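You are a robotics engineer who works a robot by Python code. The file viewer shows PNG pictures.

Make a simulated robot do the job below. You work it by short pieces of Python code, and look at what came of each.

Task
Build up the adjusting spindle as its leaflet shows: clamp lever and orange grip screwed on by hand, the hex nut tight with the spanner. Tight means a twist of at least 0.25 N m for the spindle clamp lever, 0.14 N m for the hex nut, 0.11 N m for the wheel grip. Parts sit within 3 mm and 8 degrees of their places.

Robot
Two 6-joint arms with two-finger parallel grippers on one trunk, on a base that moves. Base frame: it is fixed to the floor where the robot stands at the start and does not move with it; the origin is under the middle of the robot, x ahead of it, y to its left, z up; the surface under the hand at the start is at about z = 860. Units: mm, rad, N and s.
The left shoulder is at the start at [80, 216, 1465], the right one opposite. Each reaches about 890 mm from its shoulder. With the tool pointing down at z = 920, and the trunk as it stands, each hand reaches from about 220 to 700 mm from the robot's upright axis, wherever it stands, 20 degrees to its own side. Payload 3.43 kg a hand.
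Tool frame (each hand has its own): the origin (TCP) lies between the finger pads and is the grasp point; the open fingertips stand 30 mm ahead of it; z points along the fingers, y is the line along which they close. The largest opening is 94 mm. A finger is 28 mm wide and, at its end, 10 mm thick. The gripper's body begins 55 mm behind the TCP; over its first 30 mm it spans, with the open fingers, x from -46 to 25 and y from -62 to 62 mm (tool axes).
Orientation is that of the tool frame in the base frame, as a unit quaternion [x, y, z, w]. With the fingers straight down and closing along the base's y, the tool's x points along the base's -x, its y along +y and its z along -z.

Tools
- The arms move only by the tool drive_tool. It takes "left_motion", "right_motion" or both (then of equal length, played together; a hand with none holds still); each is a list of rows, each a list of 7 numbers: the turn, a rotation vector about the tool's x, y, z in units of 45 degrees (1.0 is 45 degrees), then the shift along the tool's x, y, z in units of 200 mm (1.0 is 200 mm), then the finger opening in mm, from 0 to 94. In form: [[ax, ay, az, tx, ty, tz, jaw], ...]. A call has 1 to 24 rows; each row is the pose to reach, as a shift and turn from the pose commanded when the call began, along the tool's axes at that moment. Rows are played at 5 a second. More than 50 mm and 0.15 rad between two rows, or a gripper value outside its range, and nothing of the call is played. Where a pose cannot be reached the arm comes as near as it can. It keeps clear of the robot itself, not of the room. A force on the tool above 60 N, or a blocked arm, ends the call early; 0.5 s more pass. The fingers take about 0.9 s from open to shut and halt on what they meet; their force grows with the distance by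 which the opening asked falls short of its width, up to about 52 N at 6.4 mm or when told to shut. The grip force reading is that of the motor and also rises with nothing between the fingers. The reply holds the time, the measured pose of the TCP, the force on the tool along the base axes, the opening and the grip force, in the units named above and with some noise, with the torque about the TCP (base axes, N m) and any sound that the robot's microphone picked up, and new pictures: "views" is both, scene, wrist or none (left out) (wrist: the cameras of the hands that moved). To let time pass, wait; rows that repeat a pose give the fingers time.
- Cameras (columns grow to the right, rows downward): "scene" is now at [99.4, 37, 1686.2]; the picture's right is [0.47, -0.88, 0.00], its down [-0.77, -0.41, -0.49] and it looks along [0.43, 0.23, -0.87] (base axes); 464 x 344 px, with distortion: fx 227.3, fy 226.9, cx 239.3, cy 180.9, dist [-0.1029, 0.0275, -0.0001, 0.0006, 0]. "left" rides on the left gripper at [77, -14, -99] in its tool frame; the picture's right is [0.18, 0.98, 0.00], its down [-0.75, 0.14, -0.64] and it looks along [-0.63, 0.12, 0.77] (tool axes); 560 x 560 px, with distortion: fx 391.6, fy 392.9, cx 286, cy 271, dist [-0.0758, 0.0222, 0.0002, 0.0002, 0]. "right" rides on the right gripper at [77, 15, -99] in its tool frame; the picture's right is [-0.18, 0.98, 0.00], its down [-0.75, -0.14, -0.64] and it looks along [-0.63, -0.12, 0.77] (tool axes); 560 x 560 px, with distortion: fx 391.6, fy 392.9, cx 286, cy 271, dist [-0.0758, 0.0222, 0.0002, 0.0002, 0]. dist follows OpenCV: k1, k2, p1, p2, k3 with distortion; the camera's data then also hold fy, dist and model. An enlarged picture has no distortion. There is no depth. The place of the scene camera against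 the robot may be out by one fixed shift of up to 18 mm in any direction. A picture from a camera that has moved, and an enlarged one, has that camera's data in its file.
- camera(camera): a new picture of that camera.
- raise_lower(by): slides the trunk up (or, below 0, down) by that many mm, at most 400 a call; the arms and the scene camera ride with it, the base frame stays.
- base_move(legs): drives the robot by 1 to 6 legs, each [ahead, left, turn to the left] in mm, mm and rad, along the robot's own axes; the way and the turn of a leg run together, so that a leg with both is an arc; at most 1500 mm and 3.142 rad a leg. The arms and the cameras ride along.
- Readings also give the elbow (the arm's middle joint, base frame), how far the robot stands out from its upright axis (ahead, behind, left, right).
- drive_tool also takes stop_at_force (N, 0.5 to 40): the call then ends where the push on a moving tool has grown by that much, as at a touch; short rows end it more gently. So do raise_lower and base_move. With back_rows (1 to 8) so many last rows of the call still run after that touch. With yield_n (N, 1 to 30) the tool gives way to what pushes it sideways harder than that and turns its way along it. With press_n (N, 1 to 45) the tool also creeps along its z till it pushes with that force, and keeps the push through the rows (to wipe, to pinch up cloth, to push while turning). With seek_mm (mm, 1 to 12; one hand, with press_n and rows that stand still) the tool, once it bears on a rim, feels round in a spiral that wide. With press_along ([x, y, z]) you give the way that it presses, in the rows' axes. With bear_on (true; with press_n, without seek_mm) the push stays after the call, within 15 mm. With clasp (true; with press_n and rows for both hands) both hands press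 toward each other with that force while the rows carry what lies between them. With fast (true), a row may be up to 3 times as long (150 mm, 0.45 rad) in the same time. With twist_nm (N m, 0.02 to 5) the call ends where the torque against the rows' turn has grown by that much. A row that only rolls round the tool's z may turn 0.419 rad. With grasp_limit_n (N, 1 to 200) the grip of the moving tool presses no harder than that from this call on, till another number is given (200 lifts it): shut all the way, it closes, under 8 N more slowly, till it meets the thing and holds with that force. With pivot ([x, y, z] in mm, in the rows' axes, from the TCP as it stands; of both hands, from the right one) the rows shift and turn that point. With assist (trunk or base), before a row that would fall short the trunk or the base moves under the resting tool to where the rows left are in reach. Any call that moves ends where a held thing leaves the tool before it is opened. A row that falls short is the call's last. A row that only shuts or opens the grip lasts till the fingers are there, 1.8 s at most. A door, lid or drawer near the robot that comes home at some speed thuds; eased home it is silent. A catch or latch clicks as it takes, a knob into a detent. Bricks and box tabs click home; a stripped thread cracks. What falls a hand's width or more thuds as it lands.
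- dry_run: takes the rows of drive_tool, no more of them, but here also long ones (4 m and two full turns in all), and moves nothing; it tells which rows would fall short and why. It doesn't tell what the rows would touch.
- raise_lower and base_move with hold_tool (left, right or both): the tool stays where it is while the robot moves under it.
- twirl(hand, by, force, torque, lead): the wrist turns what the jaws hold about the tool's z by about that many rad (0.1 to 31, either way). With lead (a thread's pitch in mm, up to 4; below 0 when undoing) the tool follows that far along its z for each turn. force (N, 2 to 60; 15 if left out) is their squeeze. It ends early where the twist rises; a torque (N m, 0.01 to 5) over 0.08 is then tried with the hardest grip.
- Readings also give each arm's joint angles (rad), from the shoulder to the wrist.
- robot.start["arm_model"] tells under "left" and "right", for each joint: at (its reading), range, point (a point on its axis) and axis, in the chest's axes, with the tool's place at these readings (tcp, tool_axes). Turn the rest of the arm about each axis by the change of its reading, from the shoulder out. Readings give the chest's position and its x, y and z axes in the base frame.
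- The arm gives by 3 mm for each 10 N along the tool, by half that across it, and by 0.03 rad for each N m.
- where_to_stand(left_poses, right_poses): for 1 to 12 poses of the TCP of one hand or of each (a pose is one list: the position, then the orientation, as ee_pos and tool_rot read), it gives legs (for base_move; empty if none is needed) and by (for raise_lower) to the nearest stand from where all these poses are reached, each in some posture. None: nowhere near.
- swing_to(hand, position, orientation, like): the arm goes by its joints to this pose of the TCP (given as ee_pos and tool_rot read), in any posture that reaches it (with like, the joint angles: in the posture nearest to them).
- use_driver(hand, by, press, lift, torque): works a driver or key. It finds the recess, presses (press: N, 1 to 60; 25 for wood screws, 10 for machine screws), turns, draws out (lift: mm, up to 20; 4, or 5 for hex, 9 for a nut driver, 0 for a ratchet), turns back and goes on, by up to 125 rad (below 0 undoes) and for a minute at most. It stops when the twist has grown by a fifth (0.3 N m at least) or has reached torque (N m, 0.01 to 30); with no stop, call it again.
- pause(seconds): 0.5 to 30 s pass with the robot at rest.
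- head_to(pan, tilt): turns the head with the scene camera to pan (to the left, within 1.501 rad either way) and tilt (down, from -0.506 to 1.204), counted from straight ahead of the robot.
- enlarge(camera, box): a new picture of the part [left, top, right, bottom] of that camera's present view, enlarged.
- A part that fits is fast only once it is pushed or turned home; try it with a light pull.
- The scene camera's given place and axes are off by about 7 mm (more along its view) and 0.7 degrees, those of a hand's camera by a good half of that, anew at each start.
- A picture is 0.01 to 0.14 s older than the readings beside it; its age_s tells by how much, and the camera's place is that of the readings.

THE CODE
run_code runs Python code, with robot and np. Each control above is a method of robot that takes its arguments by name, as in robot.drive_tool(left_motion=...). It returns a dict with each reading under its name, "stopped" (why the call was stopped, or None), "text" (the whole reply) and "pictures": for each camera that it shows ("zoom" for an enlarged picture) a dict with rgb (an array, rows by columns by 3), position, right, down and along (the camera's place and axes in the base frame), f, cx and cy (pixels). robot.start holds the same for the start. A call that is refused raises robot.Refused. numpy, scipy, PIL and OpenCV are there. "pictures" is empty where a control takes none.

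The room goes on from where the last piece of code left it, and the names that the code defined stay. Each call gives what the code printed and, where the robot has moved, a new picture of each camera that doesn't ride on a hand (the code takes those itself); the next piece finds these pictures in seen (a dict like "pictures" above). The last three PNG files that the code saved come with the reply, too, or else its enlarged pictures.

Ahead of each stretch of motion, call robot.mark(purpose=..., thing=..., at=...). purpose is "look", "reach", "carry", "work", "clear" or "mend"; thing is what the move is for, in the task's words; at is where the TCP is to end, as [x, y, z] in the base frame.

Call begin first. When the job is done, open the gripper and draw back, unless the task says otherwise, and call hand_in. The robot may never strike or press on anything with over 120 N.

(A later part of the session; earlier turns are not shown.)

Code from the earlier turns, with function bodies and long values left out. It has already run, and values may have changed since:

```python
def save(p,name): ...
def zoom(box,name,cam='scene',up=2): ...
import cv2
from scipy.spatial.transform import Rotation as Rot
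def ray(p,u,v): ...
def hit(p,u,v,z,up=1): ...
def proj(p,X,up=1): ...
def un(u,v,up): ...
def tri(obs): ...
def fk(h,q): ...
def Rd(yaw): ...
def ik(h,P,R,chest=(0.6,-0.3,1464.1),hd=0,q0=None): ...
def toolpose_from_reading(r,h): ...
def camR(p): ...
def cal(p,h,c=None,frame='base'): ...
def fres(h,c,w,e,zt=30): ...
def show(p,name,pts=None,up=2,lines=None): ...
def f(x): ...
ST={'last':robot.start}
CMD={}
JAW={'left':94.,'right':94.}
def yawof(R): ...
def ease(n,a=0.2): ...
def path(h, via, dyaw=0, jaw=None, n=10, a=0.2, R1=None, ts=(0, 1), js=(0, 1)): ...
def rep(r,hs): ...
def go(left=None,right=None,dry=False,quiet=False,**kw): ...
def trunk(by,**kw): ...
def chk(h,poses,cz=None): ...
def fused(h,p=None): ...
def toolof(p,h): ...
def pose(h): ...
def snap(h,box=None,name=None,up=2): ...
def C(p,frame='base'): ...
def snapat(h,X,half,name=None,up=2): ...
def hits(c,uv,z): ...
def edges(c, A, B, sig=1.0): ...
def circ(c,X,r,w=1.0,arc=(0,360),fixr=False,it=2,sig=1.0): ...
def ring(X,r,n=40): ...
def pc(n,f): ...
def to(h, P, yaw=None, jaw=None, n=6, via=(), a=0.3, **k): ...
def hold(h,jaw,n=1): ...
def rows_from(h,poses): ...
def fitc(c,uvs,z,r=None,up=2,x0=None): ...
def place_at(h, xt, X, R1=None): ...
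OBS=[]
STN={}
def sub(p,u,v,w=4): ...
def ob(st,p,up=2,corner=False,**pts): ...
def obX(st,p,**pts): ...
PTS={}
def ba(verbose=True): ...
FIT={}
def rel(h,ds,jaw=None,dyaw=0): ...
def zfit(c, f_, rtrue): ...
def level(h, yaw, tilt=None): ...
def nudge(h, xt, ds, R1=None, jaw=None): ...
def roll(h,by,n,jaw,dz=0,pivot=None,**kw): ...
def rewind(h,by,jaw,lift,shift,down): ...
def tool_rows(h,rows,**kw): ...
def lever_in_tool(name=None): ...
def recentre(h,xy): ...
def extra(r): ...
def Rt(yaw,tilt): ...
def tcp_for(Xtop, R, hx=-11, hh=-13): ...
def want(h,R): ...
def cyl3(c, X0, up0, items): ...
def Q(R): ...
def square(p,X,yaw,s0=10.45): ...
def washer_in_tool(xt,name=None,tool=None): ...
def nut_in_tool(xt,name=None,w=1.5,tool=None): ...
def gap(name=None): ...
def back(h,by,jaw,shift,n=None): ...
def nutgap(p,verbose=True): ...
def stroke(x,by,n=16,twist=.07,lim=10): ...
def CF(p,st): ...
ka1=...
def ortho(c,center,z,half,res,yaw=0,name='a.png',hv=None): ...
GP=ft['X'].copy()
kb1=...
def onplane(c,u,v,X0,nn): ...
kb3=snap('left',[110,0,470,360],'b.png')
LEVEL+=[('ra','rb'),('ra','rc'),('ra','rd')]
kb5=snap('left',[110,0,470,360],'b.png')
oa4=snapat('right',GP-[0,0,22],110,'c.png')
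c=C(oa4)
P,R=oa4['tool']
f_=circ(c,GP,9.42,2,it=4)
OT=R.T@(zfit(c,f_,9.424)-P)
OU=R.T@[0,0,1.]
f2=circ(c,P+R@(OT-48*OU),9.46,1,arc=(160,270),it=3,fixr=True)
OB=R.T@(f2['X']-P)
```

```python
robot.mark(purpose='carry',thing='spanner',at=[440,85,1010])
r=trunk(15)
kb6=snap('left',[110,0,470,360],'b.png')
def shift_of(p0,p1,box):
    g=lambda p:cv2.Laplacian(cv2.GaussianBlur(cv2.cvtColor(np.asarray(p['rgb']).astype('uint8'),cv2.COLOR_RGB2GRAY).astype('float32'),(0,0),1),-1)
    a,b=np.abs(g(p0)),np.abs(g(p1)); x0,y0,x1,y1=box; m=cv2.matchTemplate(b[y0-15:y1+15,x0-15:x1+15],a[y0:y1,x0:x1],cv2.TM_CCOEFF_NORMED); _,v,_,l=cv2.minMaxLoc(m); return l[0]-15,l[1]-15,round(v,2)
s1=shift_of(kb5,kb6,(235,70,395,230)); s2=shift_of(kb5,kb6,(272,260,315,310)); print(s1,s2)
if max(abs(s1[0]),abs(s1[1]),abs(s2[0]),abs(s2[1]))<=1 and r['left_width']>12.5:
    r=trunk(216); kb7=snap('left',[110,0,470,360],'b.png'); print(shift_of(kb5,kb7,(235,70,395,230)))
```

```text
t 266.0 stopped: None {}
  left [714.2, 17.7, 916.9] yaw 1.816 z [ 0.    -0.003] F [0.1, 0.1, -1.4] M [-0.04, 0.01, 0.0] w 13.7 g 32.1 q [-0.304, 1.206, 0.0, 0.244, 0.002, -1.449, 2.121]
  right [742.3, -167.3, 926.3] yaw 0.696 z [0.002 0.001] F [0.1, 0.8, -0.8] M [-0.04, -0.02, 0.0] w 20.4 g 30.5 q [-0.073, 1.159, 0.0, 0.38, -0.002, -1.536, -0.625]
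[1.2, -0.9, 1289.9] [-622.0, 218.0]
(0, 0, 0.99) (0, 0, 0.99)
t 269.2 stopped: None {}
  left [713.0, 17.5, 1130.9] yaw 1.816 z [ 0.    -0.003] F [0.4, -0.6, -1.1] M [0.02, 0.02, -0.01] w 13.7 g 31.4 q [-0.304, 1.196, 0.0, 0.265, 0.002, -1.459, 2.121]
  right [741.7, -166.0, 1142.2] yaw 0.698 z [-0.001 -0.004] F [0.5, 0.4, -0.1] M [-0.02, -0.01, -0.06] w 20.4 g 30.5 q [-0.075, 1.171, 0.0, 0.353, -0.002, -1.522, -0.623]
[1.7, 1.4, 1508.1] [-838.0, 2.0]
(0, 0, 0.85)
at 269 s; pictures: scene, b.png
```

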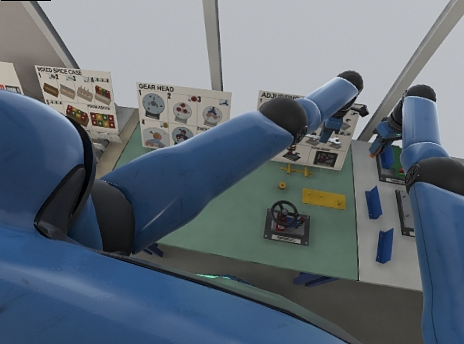

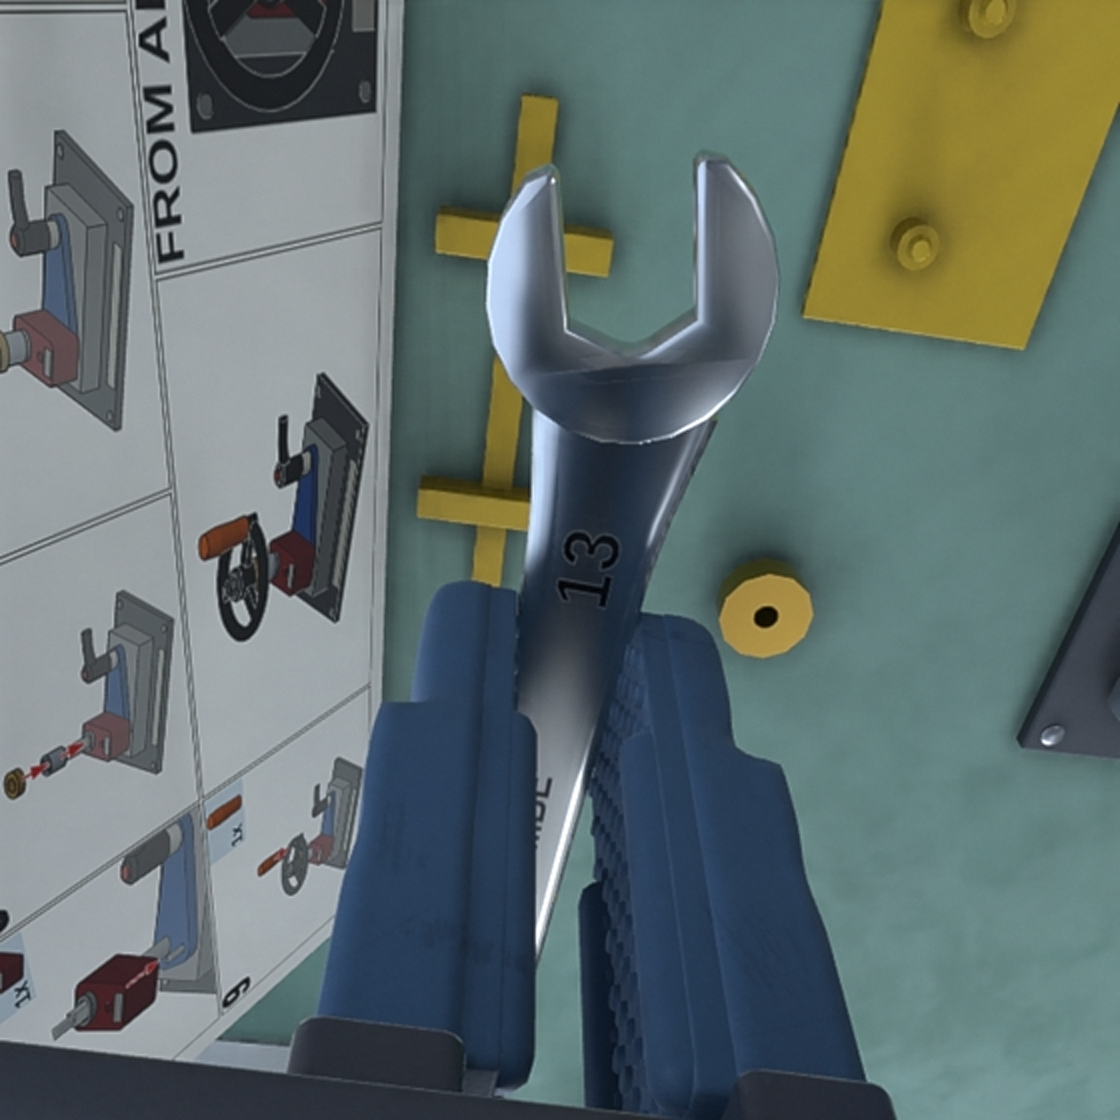

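```python
JC=np.array([51.2,-2.5,28.7]); JD=np.array([np.cos(np.radians(15)),-np.sin(np.radians(15)),0]); AX=PTS['top'][:2].copy()
yw=np.radians(93.4); R1=Rd(yw); T=np.r_[AX,984.5]-R1@(JC+23*JD); print(T)
pL=path('left',[[580,60,1075],[460,104,1036],T],dyaw=yw-yawof(CMD['left'][1]),n=15,a=.3,R1=R1); chk('left',pL); d=go(pL,dry=True)
if 'every row' in d['text']:
    r=go(pL); kc0=snap('left',[60,0,560,500],'b.png'); kc1=snap('left',[215,0,415,200]); P,R=kc1['tool']; print(P,R[:2,2]); ortho(C(kc1),P+R@[60,-5,0],985,22.5,.04,yawof(R)+np.pi+np.radians(15),'a.png',18)
```

```text
[ 431.44   106.199 1013.2  ]
left max err 0.0 min margin 0.037 q end [-0.307  0.05   0.     1.858  0.    -1.907  1.937]
every row is in reach
t 272.6 stopped: None {}
  left [429.6, 107.6, 1014.1] yaw 1.630 z [-0.003 -0.   ] F [-0.2, -0.3, -1.2] M [0.0, 0.03, 0.02] w 13.7 g 31.6 q [-0.298, 0.052, 0.0, 1.864, 0.0, -1.92, 1.929]
[ 429.9    107.605 1014.517] [-0.004 -0.   ]
at 273 s; pictures: scene, b.png, a.png
```

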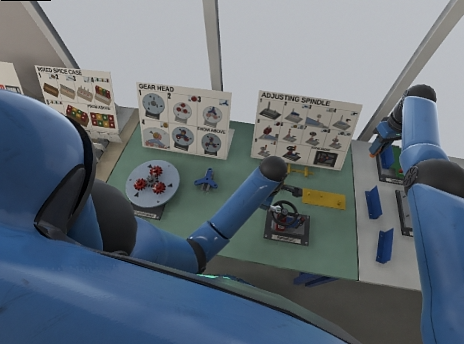

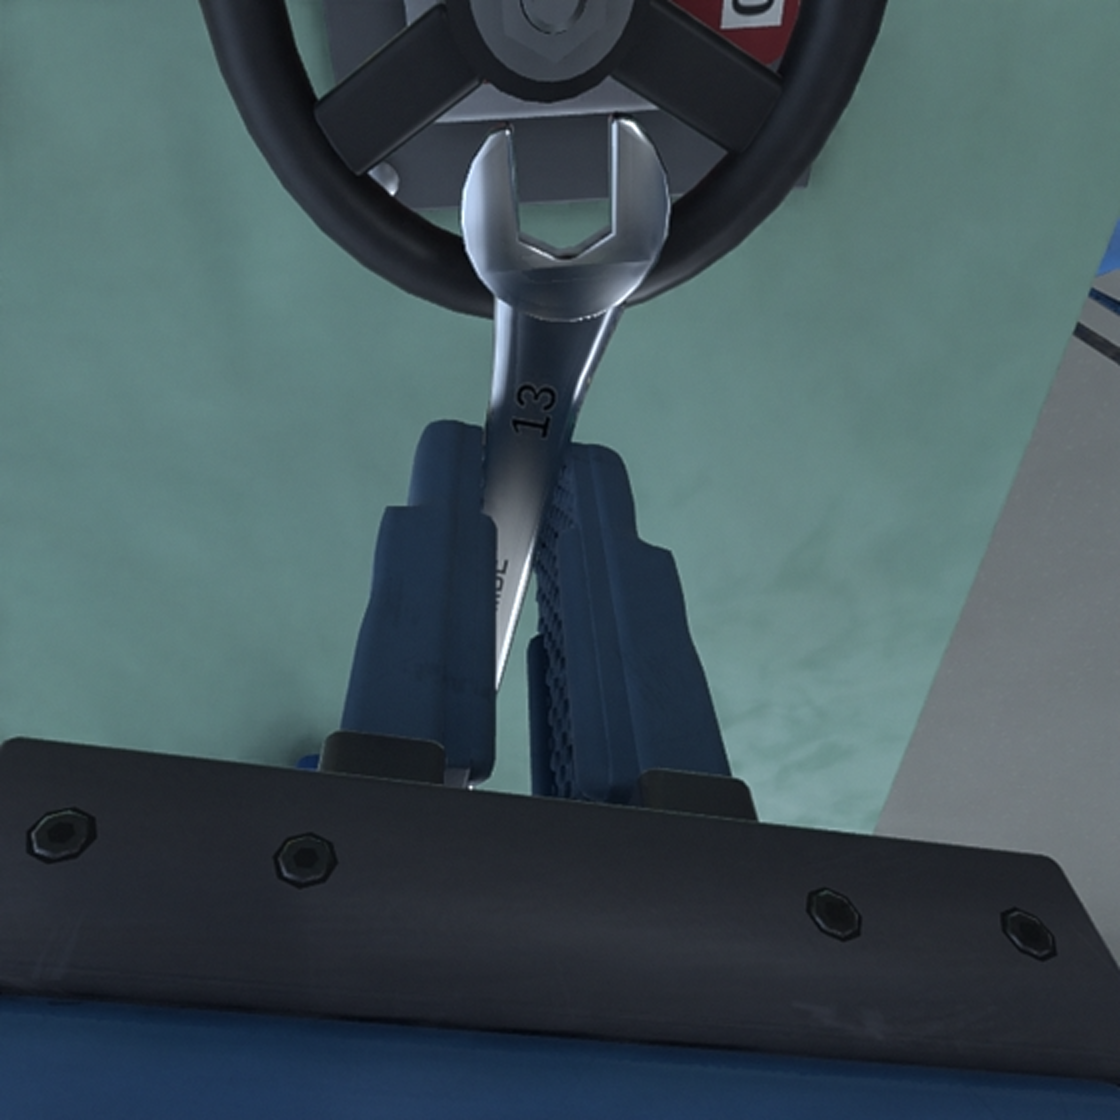

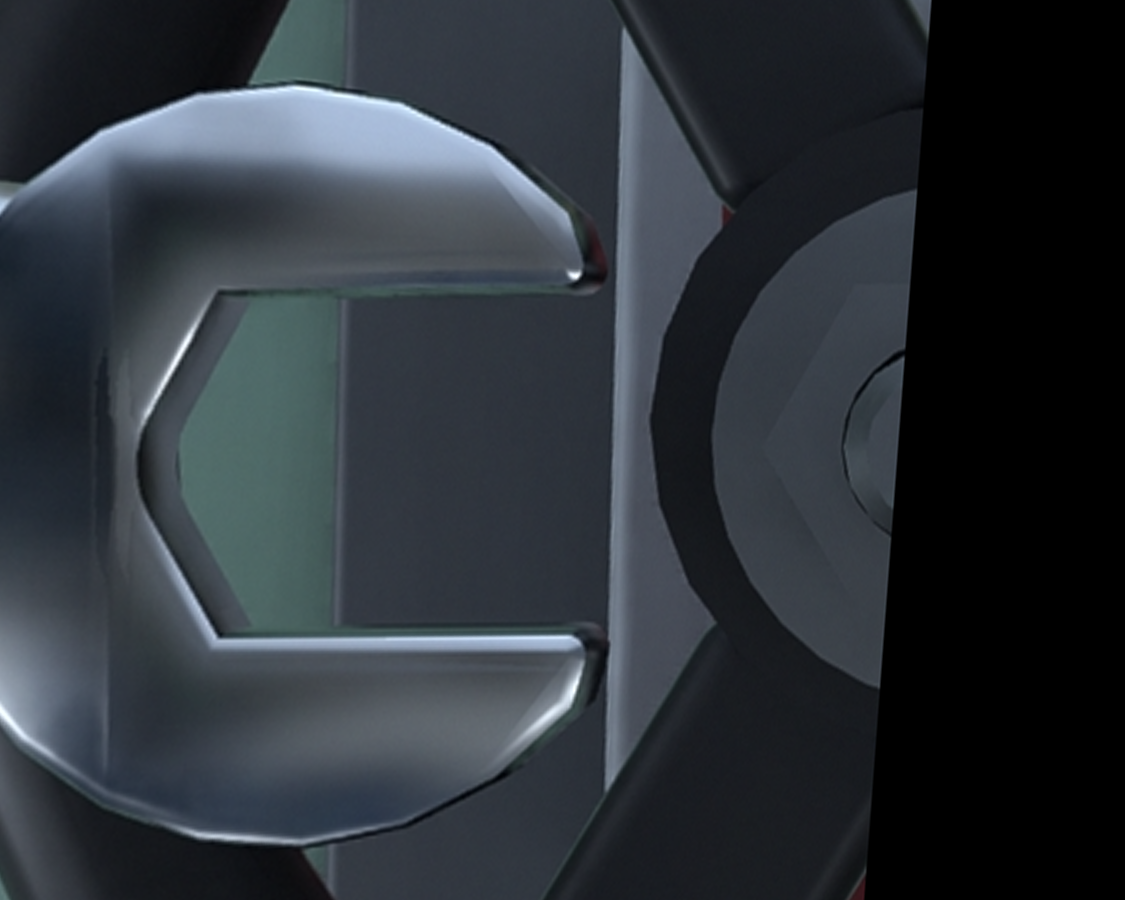

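```python
import inspect
P,R=pose('left');print(P,yawof(R),CMD['left'],JAW)
p=snap('left',[215,0,415,200],'b.png')
ortho(C(p),P+R@np.array([60,-5,0]),985,22.5,.04,yawof(R)+np.pi+np.radians(15),'a.png',18)
```

```text
[ 429.9    107.605 1014.517] 1.6302887701256912 (array([ 431.44 ,  106.199, 1013.2  ]), array([[ 0.059, -0.998,  0.   ],
       [-0.998, -0.059, -0.   ],
       [-0.   , -0.   , -1.   ]])) {'left': np.float64(0.0), 'right': 0}
at 273 s; pictures: b.png, a.png
```

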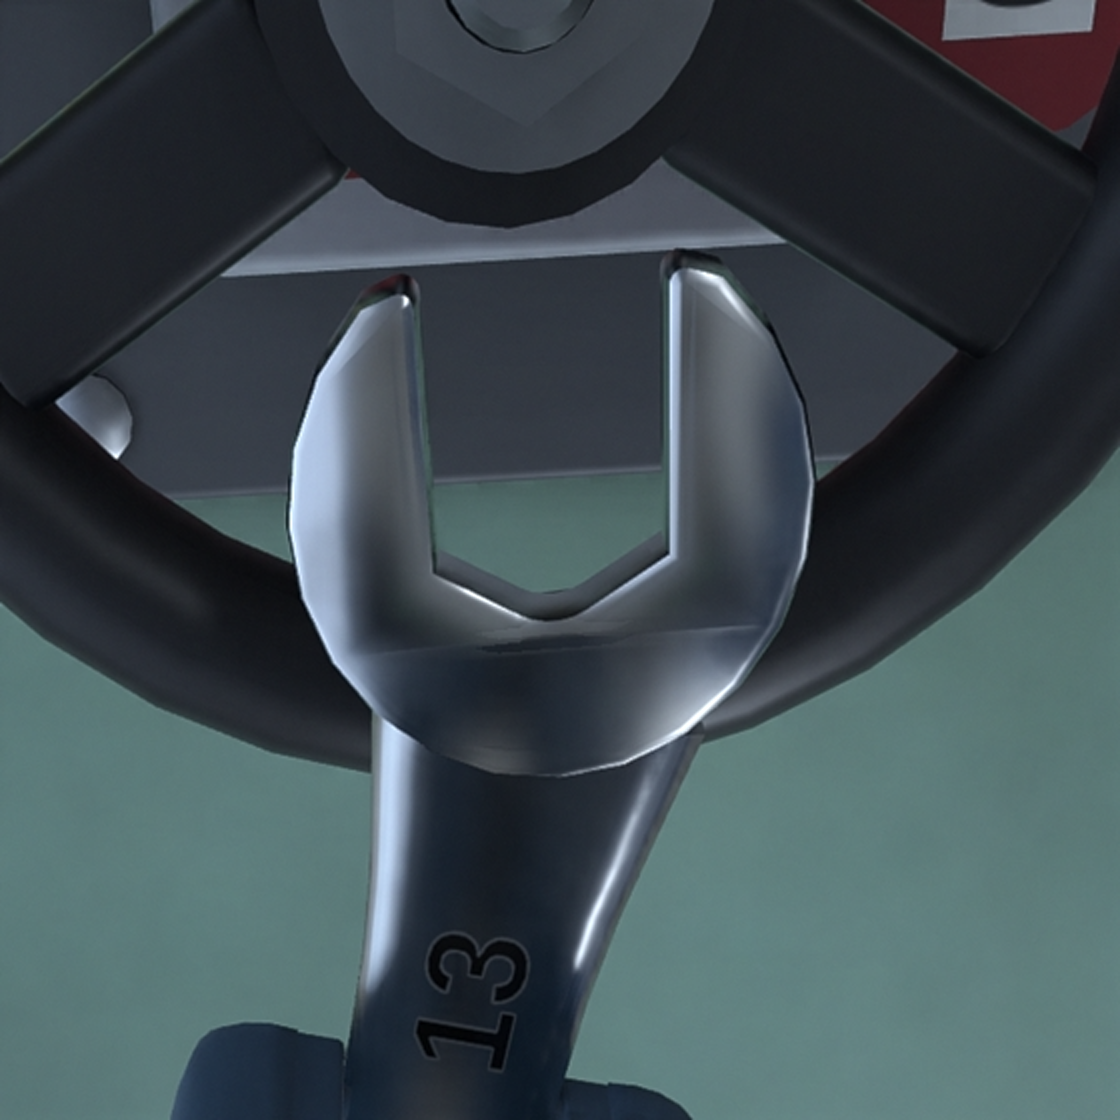

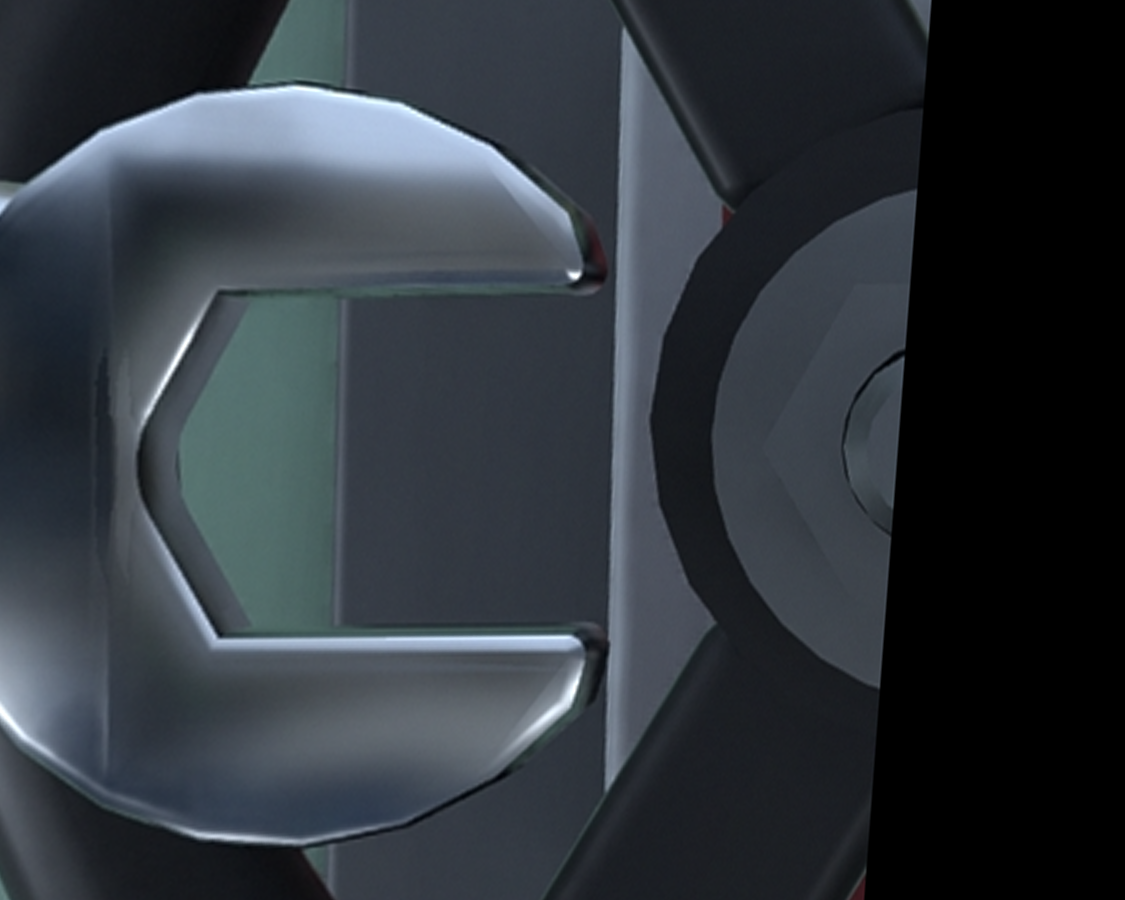

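```python
P,R=pose('left'); JN=np.array([np.sin(np.radians(15)),np.cos(np.radians(15)),0])
JD=np.array(JD); JC=np.array(JC)
robot.mark(purpose='reach',thing='hex nut, with the spanner',at=[float(x) for x in P+R@(JD*25-JN*.5)+[0,0,-4.2]])
d=R@(JD*8.5-JN*.5)+[0,0,-4.0]
r=go(left=path('left',[CMD['left'][0]+d],n=4,a=.3),stop_at_force=4,views='none'); extra(r)
P,R=pose('left');print(P,yawof(R))
p=snap('left',[215,0,415,200])
ortho(C(p),P+R@np.array([60,-5,0]),984.3,22.5,.04,yawof(R)+np.pi+np.radians(15),'a.png',18);
```

```text
t 273.7 stopped: None {}
  left [433.2, 100.7, 1010.5] yaw 1.627 z [-0.001  0.001] F [-0.3, 0.0, -1.1] M [-0.04, -0.01, 0.0] w 13.7 g 31.2 q [-0.314, 0.063, 0.0, 1.838, 0.0, -1.902, 1.944]
['time_s: 273.7']
[ 433.759  100.464 1010.72 ] 1.6287036041993044
at 274 s; pictures: scene, a.png
```

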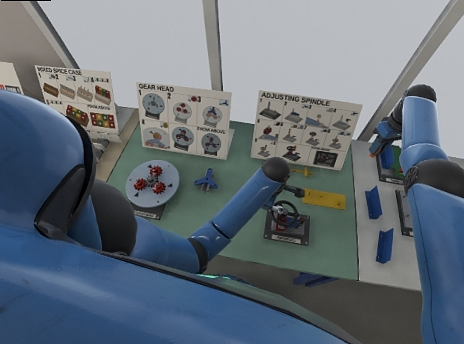

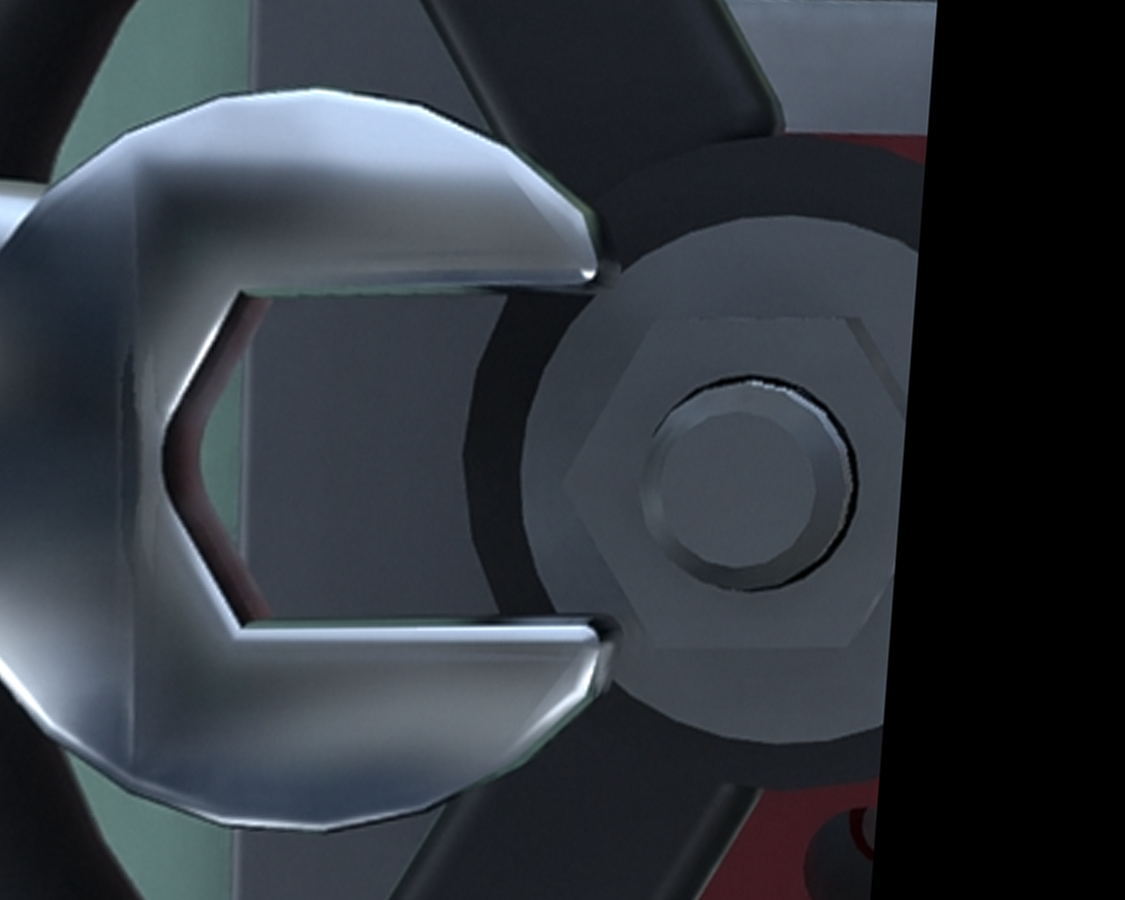

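```python
P,R=pose('left')
ds=[R@(JD*a+JN*b) for a,b in [(0.6,.7),(2,.8),(5,.8),(9,.8),(13,.8),(15.5,.8)]]
r=go(left=nudge('left',JC,ds),stop_at_force=5,views='none'); extra(r)
P,R=pose('left');print(P,yawof(R))
p=snap('left',[215,0,415,200])
ortho(C(p),P+R@np.array([60,-5,0]),984.3,22.5,.04,yawof(R)+np.pi+np.radians(15),'a.png',18);
```

```text
t 275.2 stopped: None {}
  left [438.3, 84.9, 1012.1] yaw 1.625 z [-0.006  0.003] F [-1.4, 0.1, -0.7] M [0.01, 0.04, -0.12] w 13.7 g 32.1 q [-0.347, 0.091, 0.0, 1.805, 0.0, -1.901, 1.974]
['time_s: 275.2']
[ 438.556   85.455 1011.311] 1.6262501668969442
at 275 s; pictures: scene, a.png
```

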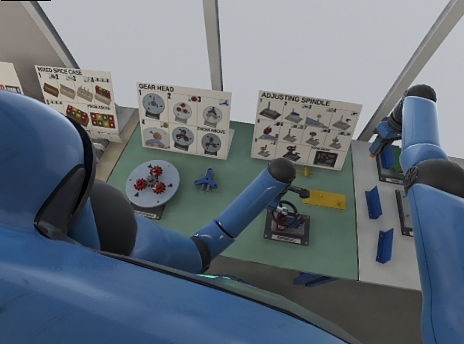

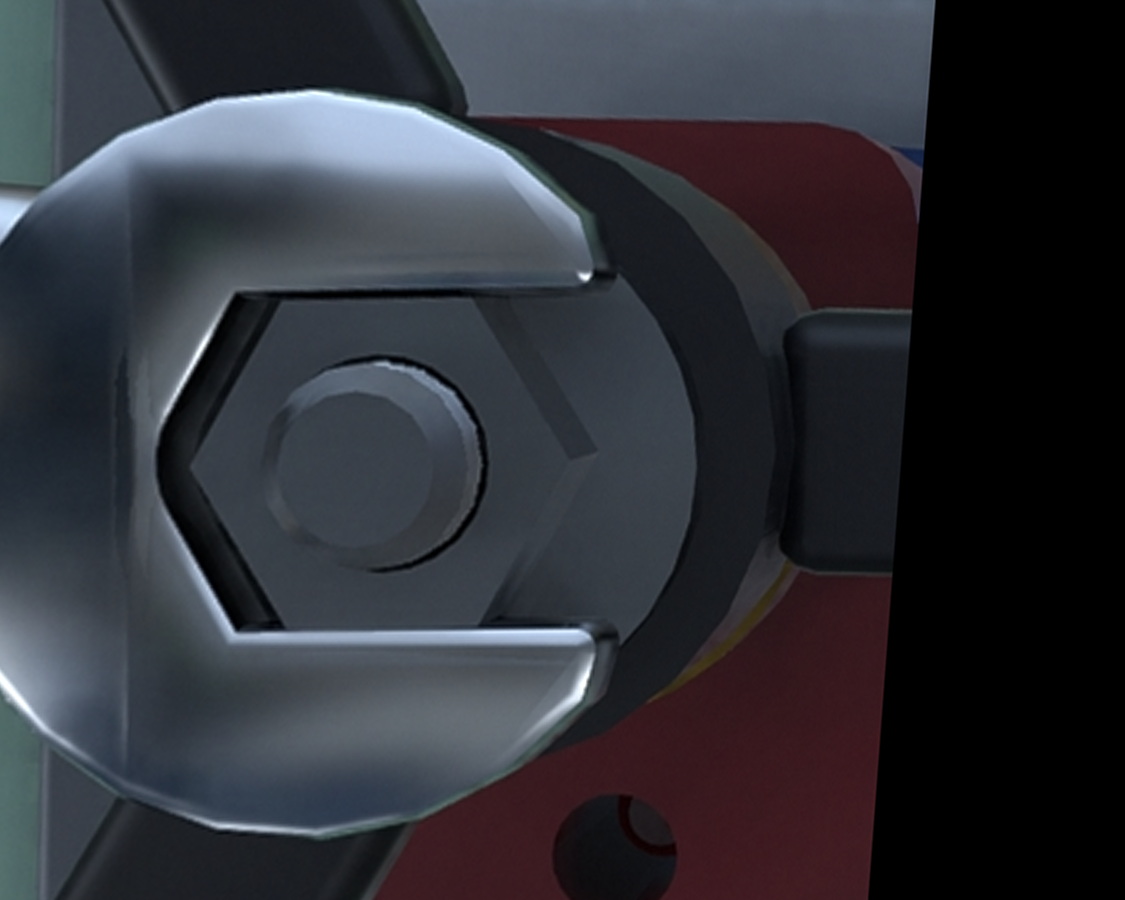

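```python
NC=np.array([52.1,-2.45,0])
def nut_torque(r,h='left'):
    P,R=pose(h); k=[x for x in r if x.startswith(h) and ('force' in x or 'torque' in x)]
    F=np.array(r.get(h+'_mean force',r[[x for x in k if 'force' in x and 'grip' not in x][0]]),float); M=np.array(r[[x for x in k if 'torque' in x][0]],float)
    return M[2]+np.cross(-(R@NC)/1000,F)[2],F,M
print([ (k,v) for k,v in ST['last'].items() if k.startswith('left')])
def swing(by,n,sh=(0,0,0),still=0,**kw):
    P0,R0=CMD['left']; c=P0+R0@NC; out=[]; sh=np.array(sh,float)
    for i,s in enumerate(ease(n,.1)):
        R1=Rot.from_euler('z',-by*s).as_matrix()@R0; out.append((c+sh*min(1,(i+1)/min(n,3))-R1@NC,R1,JAW['left']))
    out+= [out[-1]]*still
    return go(left=out,views='none',**kw)
P,R=pose('left')
def nutpic(name='a.png'):
    P,R=pose('left');print(P,yawof(R),'pivot at',P+R@NC)
    p=snap('left',[165,0,465,300])
    ortho(C(p),P+R@np.array([50,-2,0]),984.3,25,.05,yawof(R)+np.pi+np.radians(15),name,25); return p
pn0=nutpic('b.png')
```

```text
[('left_ee_pos', [438.3, 84.9, 1012.1]), ('left_tool_rot', [0.726, -0.688, -0.003, 0.001]), ('left_contact_force', [-1.4, 0.1, -0.7]), ('left_moment', [0.01, 0.04, -0.12]), ('left_width', 13.7), ('left_grip_force', 32.1), ('left_joint angles', [-0.347, 0.091, 0.0, 1.805, 0.0, -1.901, 1.974]), ('left_elbow', [144.7, 190.8, 1150.6]), ("left joints allow a turn about the tool's z of", [4.887, -0.873])]
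[ 438.556   85.455 1011.311] 1.6262501668969442 pivot at [ 443.89    33.571 1011.214]
at 275 s; pictures: b.png
```

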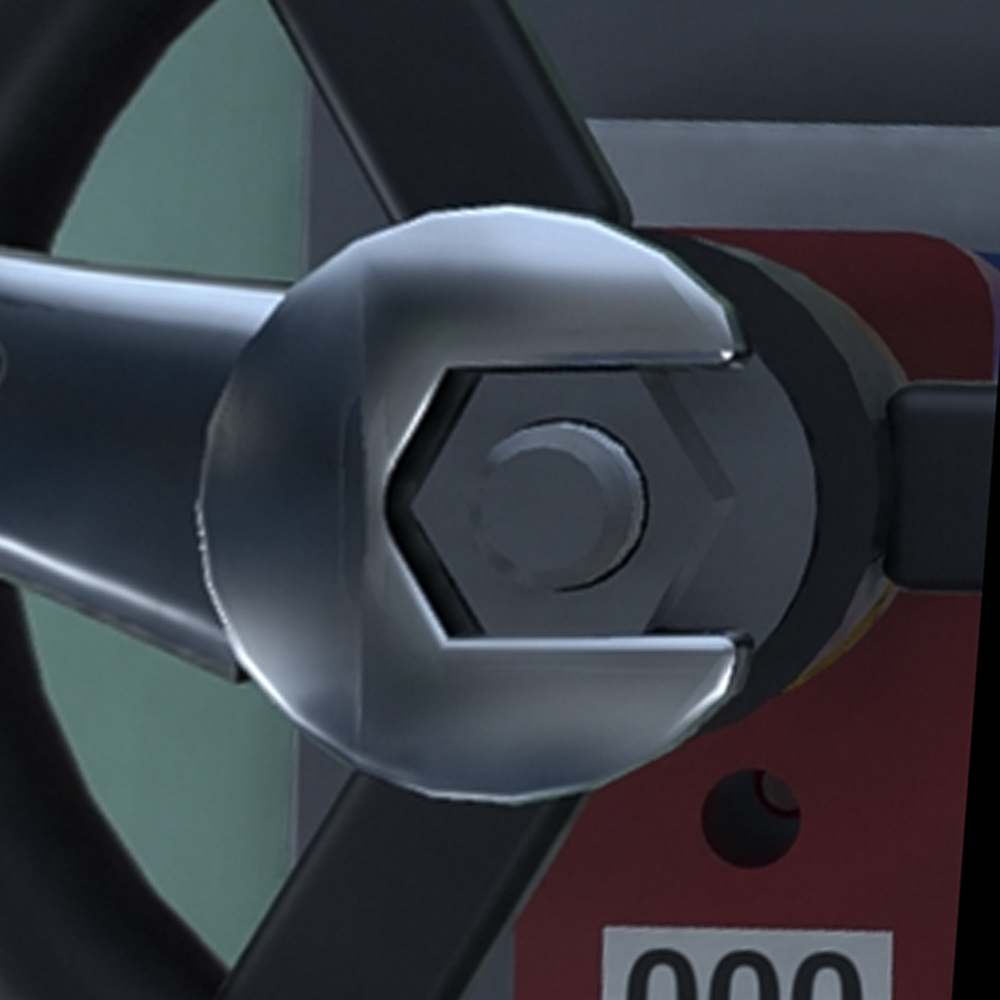

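```python
def nut_torque(r,h='left'):
    P,R=pose(h); F=np.array(r.get(h+'_mean force',r[h+'_contact_force']),float); M=np.array(r[h+'_moment'],float)
    return round(M[2]+np.cross(-(R@NC)/1000,F)[2],3),'F tool',R.T@F,'M',M
def swing(by,n,sh=(0,0,0),dz=0,still=0,**kw):
    sh=np.array(sh,float); rows=[[0,0,by*s,*(sh*min(1,(i+1)/min(n,3))+[0,0,dz*s]),0] for i,s in enumerate(ease(n,.1))]
    rows+=[rows[-1]]*still
    return tool_rows('left',rows,pivot=[float(x) for x in NC],views='none',**kw)
P,R=pose('left'); Re=Rot.from_euler('z',-.7).as_matrix()@R
robot.mark(purpose='work',thing='hex nut, tighten with the spanner',at=[float(x) for x in P+R@NC-Re@NC])
r=swing(.7,14,sh=JD*.8+R.T@np.array([-.4,0,-.6]),dz=.1,twist_nm=.22); extra(r); print(nut_torque(r))
pn1=nutpic()
```

```text
t 278.2 stopped: None {}
  left [473.6, 76.8, 1009.5] yaw 0.926 z [0.002 0.001] F [1.4, 5.2, -0.1] M [0.06, -0.03, -0.06] w 13.7 g 31.3 q [-0.344, 0.182, 0.0, 1.688, -0.005, -1.866, 1.267]
['time_s: 278.2']
(np.float64(0.032), 'F tool', array([-4.996,  2.01 ,  0.115]), 'M', array([ 0.06, -0.03, -0.06]))
[ 473.807   76.83  1010.501] 0.9253694016916011 pivot at [ 444.424   33.737 1010.311]
at 278 s; pictures: scene, a.png
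```

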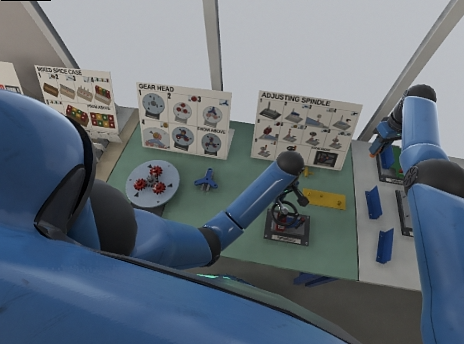

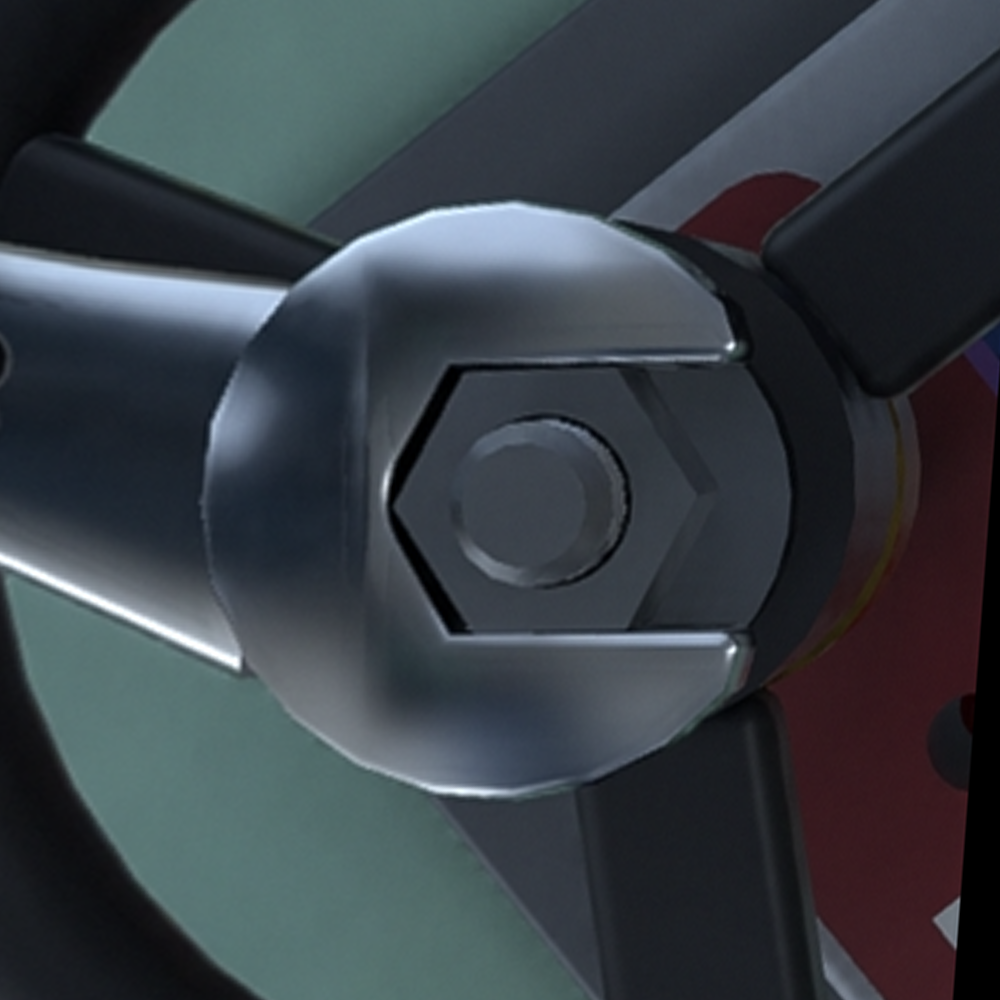

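```python
NC=np.array([51.9,-2.45,0])
P,R=pose('left'); Re=Rot.from_euler('z',-.7).as_matrix()@R
robot.mark(purpose='work',thing='hex nut, tighten with the spanner',at=[float(x) for x in P+R@NC-Re@NC])
r=swing(.7,16,sh=(-.8,.35,0),dz=.1,twist_nm=.2); extra(r); print(nut_torque(r))
pn2=nutpic()
```

```text
t 281.1 stopped: stopped in row 13 (left hand): the torque grew by the amount asked; the commanded pose is now the measured one {}
  left [490.6, 56.8, 1009.1] yaw 0.411 z [-0.002 -0.   ] F [-1.3, 1.7, -2.3] M [0.04, 0.03, -0.07] w 13.7 g 31.4 q [-0.368, 0.246, 0.0, 1.599, -0.002, -1.845, 0.782]
['time_s: 281.1', 'stopped in row 13 (left hand): the torque grew by the amount asked; the commanded pose is now the measured one']
(np.float64(0.039), 'F tool', array([0.509, 2.075, 2.303]), 'M', array([ 0.04,  0.03, -0.07]))
[ 491.204   56.815 1009.741] 0.41223198133103905 pivot at [ 444.633   33.777 1009.759]
at 281 s; pictures: scene, a.png
```

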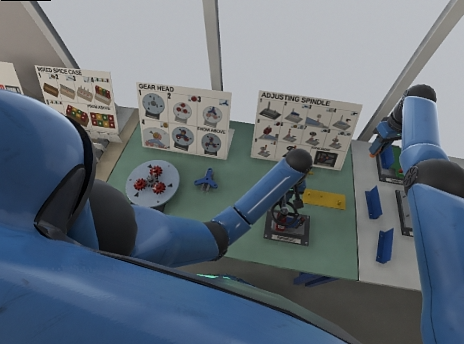

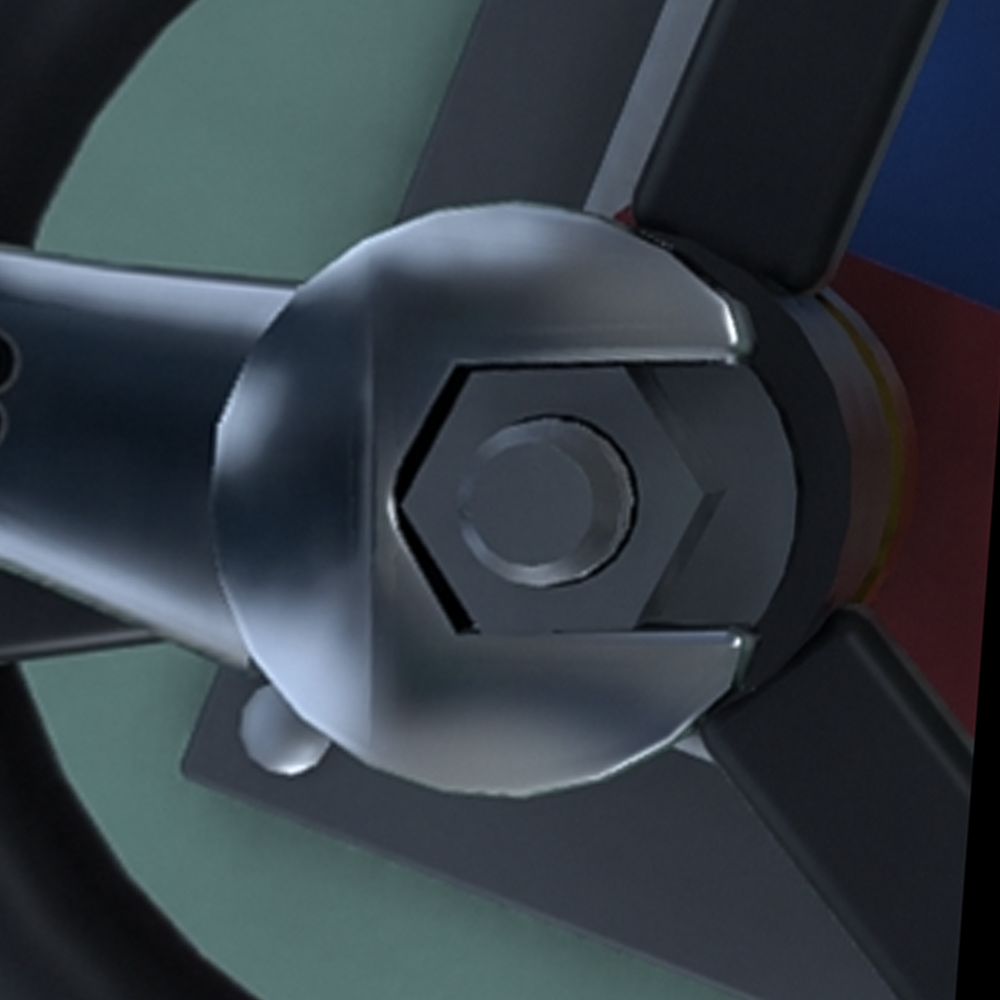

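```python
r=swing(.08,2,sh=(0,.15,0),still=2); extra(r); print(nut_torque(r)); print({k:v for k,v in r.items() if 'mean' in k})
pn3=nutpic()
```

```text
t 282.0 stopped: None {'left_mean force': [-0.64, 3.13, 1.16], 'right_mean force': [-0.05, 0.2, -0.06]}
  left [492.7, 54.9, 1009.1] yaw 0.348 z [0.004 0.003] F [-1.3, 3.8, 0.9] M [0.03, -0.05, 0.26] w 13.7 g 31.9 q [-0.377, 0.253, 0.0, 1.59, -0.003, -1.841, 0.723]
['time_s: 282.0']
(np.float64(0.423), 'F tool', array([-0.469,  3.162, -1.155]), 'M', array([ 0.03, -0.05,  0.26]))
{'left_mean force': [-0.64, 3.13, 1.16], 'right_mean force': [-0.05, 0.2, -0.06]}
[ 492.388   54.508 1009.705] 0.34755355836463653 pivot at [ 444.426   34.528 1009.515]
at 282 s; pictures: scene, a.png
```

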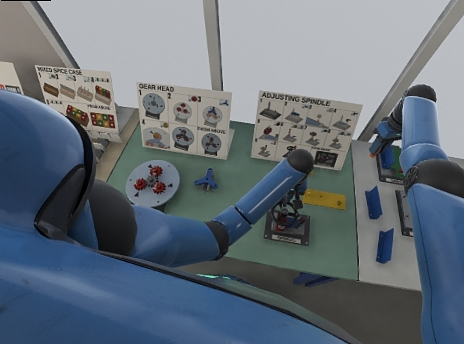

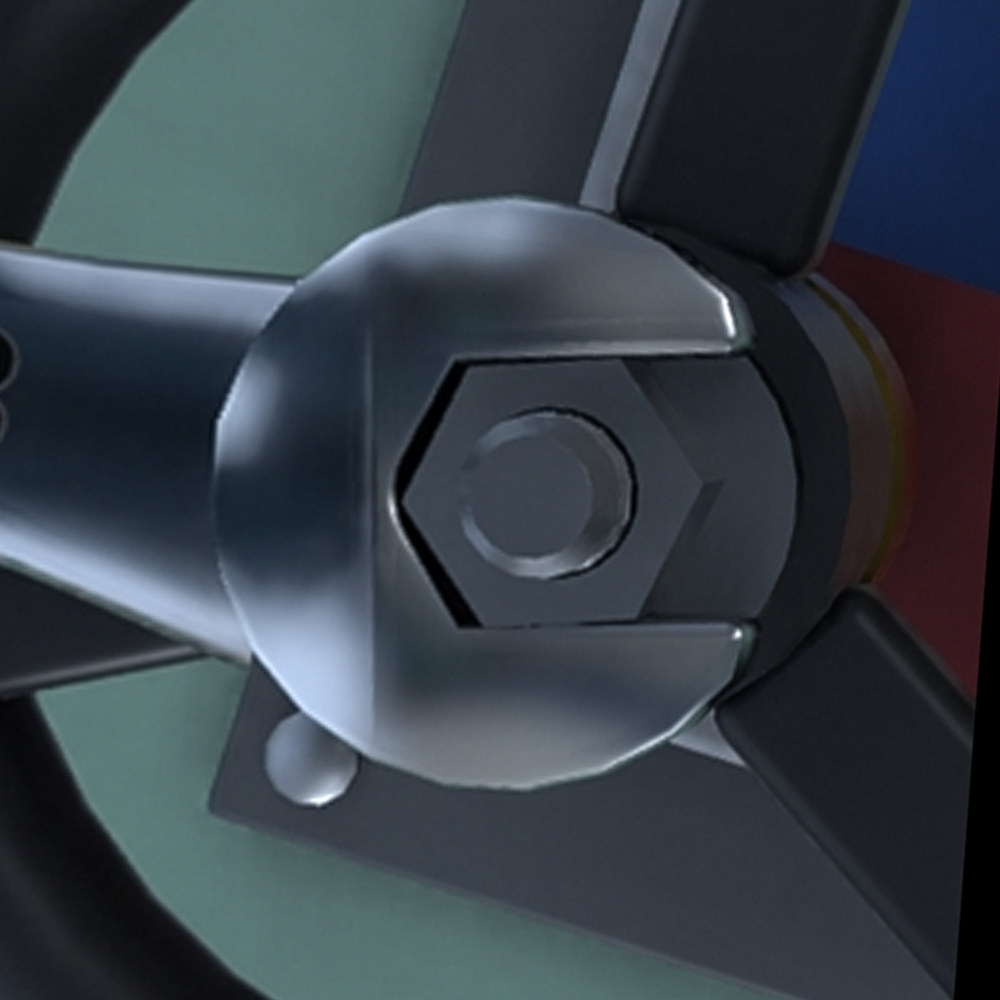

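```python
P,R=pose('left')
robot.mark(purpose='clear',thing='spanner off the hex nut',at=[float(x) for x in P+R@(-JD*24)+[0,0,38]])
rows=[[0,0,-.028,0,0,0,0]]+[[0,0,-.028,*(-JD*a+np.array([0,0,-b])),0] for a,b in [(2,.3),(7,1.5),(14,5),(20,14),(23,28),(24,38)]]
r=tool_rows('left',rows,pivot=[float(x) for x in NC],views='none'); extra(r)
pl30=snap('left',None,'a.png'); print(pose('left'))
pz=snapat('left',np.array(PTS['top'])*.5+np.array(PTS['ws'])*.5,110,'b.png')
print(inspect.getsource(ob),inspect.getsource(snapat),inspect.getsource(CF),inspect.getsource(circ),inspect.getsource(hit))
c=C(pl30)
for k,v in PTS.items(): print(k,np.round(v,2),np.round(proj(c,np.array([v]))[0]*2))
```

```text
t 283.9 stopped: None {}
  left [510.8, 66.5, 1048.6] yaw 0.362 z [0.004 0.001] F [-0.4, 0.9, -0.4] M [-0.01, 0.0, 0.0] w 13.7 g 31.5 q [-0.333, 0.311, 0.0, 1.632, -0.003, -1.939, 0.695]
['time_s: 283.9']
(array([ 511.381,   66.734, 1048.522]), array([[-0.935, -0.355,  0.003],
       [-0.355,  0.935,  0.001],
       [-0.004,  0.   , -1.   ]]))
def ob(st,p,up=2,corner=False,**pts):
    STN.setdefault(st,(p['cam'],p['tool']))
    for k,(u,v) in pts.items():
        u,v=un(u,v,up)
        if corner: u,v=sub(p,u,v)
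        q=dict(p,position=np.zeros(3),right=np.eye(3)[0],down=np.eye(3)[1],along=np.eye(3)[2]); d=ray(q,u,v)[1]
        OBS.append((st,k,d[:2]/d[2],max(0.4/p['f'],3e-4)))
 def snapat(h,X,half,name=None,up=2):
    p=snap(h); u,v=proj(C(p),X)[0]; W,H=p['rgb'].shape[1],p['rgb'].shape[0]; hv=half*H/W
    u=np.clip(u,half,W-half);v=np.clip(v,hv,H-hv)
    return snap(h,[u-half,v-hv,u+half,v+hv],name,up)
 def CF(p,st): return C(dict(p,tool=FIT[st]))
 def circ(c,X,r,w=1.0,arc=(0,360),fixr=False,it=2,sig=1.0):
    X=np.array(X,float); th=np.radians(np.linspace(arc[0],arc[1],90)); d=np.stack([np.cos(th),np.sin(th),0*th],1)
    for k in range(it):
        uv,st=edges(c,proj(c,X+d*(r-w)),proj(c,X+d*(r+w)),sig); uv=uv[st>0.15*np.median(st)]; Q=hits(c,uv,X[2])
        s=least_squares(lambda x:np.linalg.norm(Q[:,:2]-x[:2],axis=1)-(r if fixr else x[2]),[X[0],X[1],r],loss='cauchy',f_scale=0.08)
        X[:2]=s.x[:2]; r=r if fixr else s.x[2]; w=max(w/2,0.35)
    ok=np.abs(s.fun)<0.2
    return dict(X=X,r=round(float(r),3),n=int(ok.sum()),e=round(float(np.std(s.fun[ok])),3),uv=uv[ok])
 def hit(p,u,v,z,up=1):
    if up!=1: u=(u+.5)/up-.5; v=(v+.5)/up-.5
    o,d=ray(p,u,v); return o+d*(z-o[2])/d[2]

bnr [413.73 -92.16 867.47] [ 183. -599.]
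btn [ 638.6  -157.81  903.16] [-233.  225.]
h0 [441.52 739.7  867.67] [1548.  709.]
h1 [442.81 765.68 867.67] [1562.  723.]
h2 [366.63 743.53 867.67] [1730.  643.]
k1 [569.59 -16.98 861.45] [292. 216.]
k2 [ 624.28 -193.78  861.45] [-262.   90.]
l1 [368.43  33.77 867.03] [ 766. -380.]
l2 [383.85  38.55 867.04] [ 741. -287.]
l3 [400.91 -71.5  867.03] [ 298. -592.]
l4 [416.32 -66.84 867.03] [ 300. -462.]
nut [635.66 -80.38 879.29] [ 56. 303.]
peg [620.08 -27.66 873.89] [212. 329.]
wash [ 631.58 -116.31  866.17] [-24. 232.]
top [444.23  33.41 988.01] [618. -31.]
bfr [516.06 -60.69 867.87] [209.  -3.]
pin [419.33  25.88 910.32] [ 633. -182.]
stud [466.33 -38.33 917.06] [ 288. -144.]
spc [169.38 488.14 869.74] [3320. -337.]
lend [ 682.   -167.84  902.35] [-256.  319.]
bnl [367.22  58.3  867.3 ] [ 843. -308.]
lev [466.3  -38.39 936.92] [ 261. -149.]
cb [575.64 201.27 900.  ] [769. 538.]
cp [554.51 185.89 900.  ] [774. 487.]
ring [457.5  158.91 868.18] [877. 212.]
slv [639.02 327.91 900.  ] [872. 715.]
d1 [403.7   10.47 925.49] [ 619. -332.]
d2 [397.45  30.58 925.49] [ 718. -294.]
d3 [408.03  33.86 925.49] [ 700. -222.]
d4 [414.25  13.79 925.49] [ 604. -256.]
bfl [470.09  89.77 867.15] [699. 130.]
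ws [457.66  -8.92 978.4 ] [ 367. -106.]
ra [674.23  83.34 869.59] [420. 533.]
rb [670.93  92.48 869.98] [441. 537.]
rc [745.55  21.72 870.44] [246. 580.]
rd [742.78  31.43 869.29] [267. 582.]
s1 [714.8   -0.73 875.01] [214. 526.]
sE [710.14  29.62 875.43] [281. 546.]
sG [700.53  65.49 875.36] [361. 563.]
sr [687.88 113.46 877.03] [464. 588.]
at 284 s; pictures: scene, a.png, b.png
```

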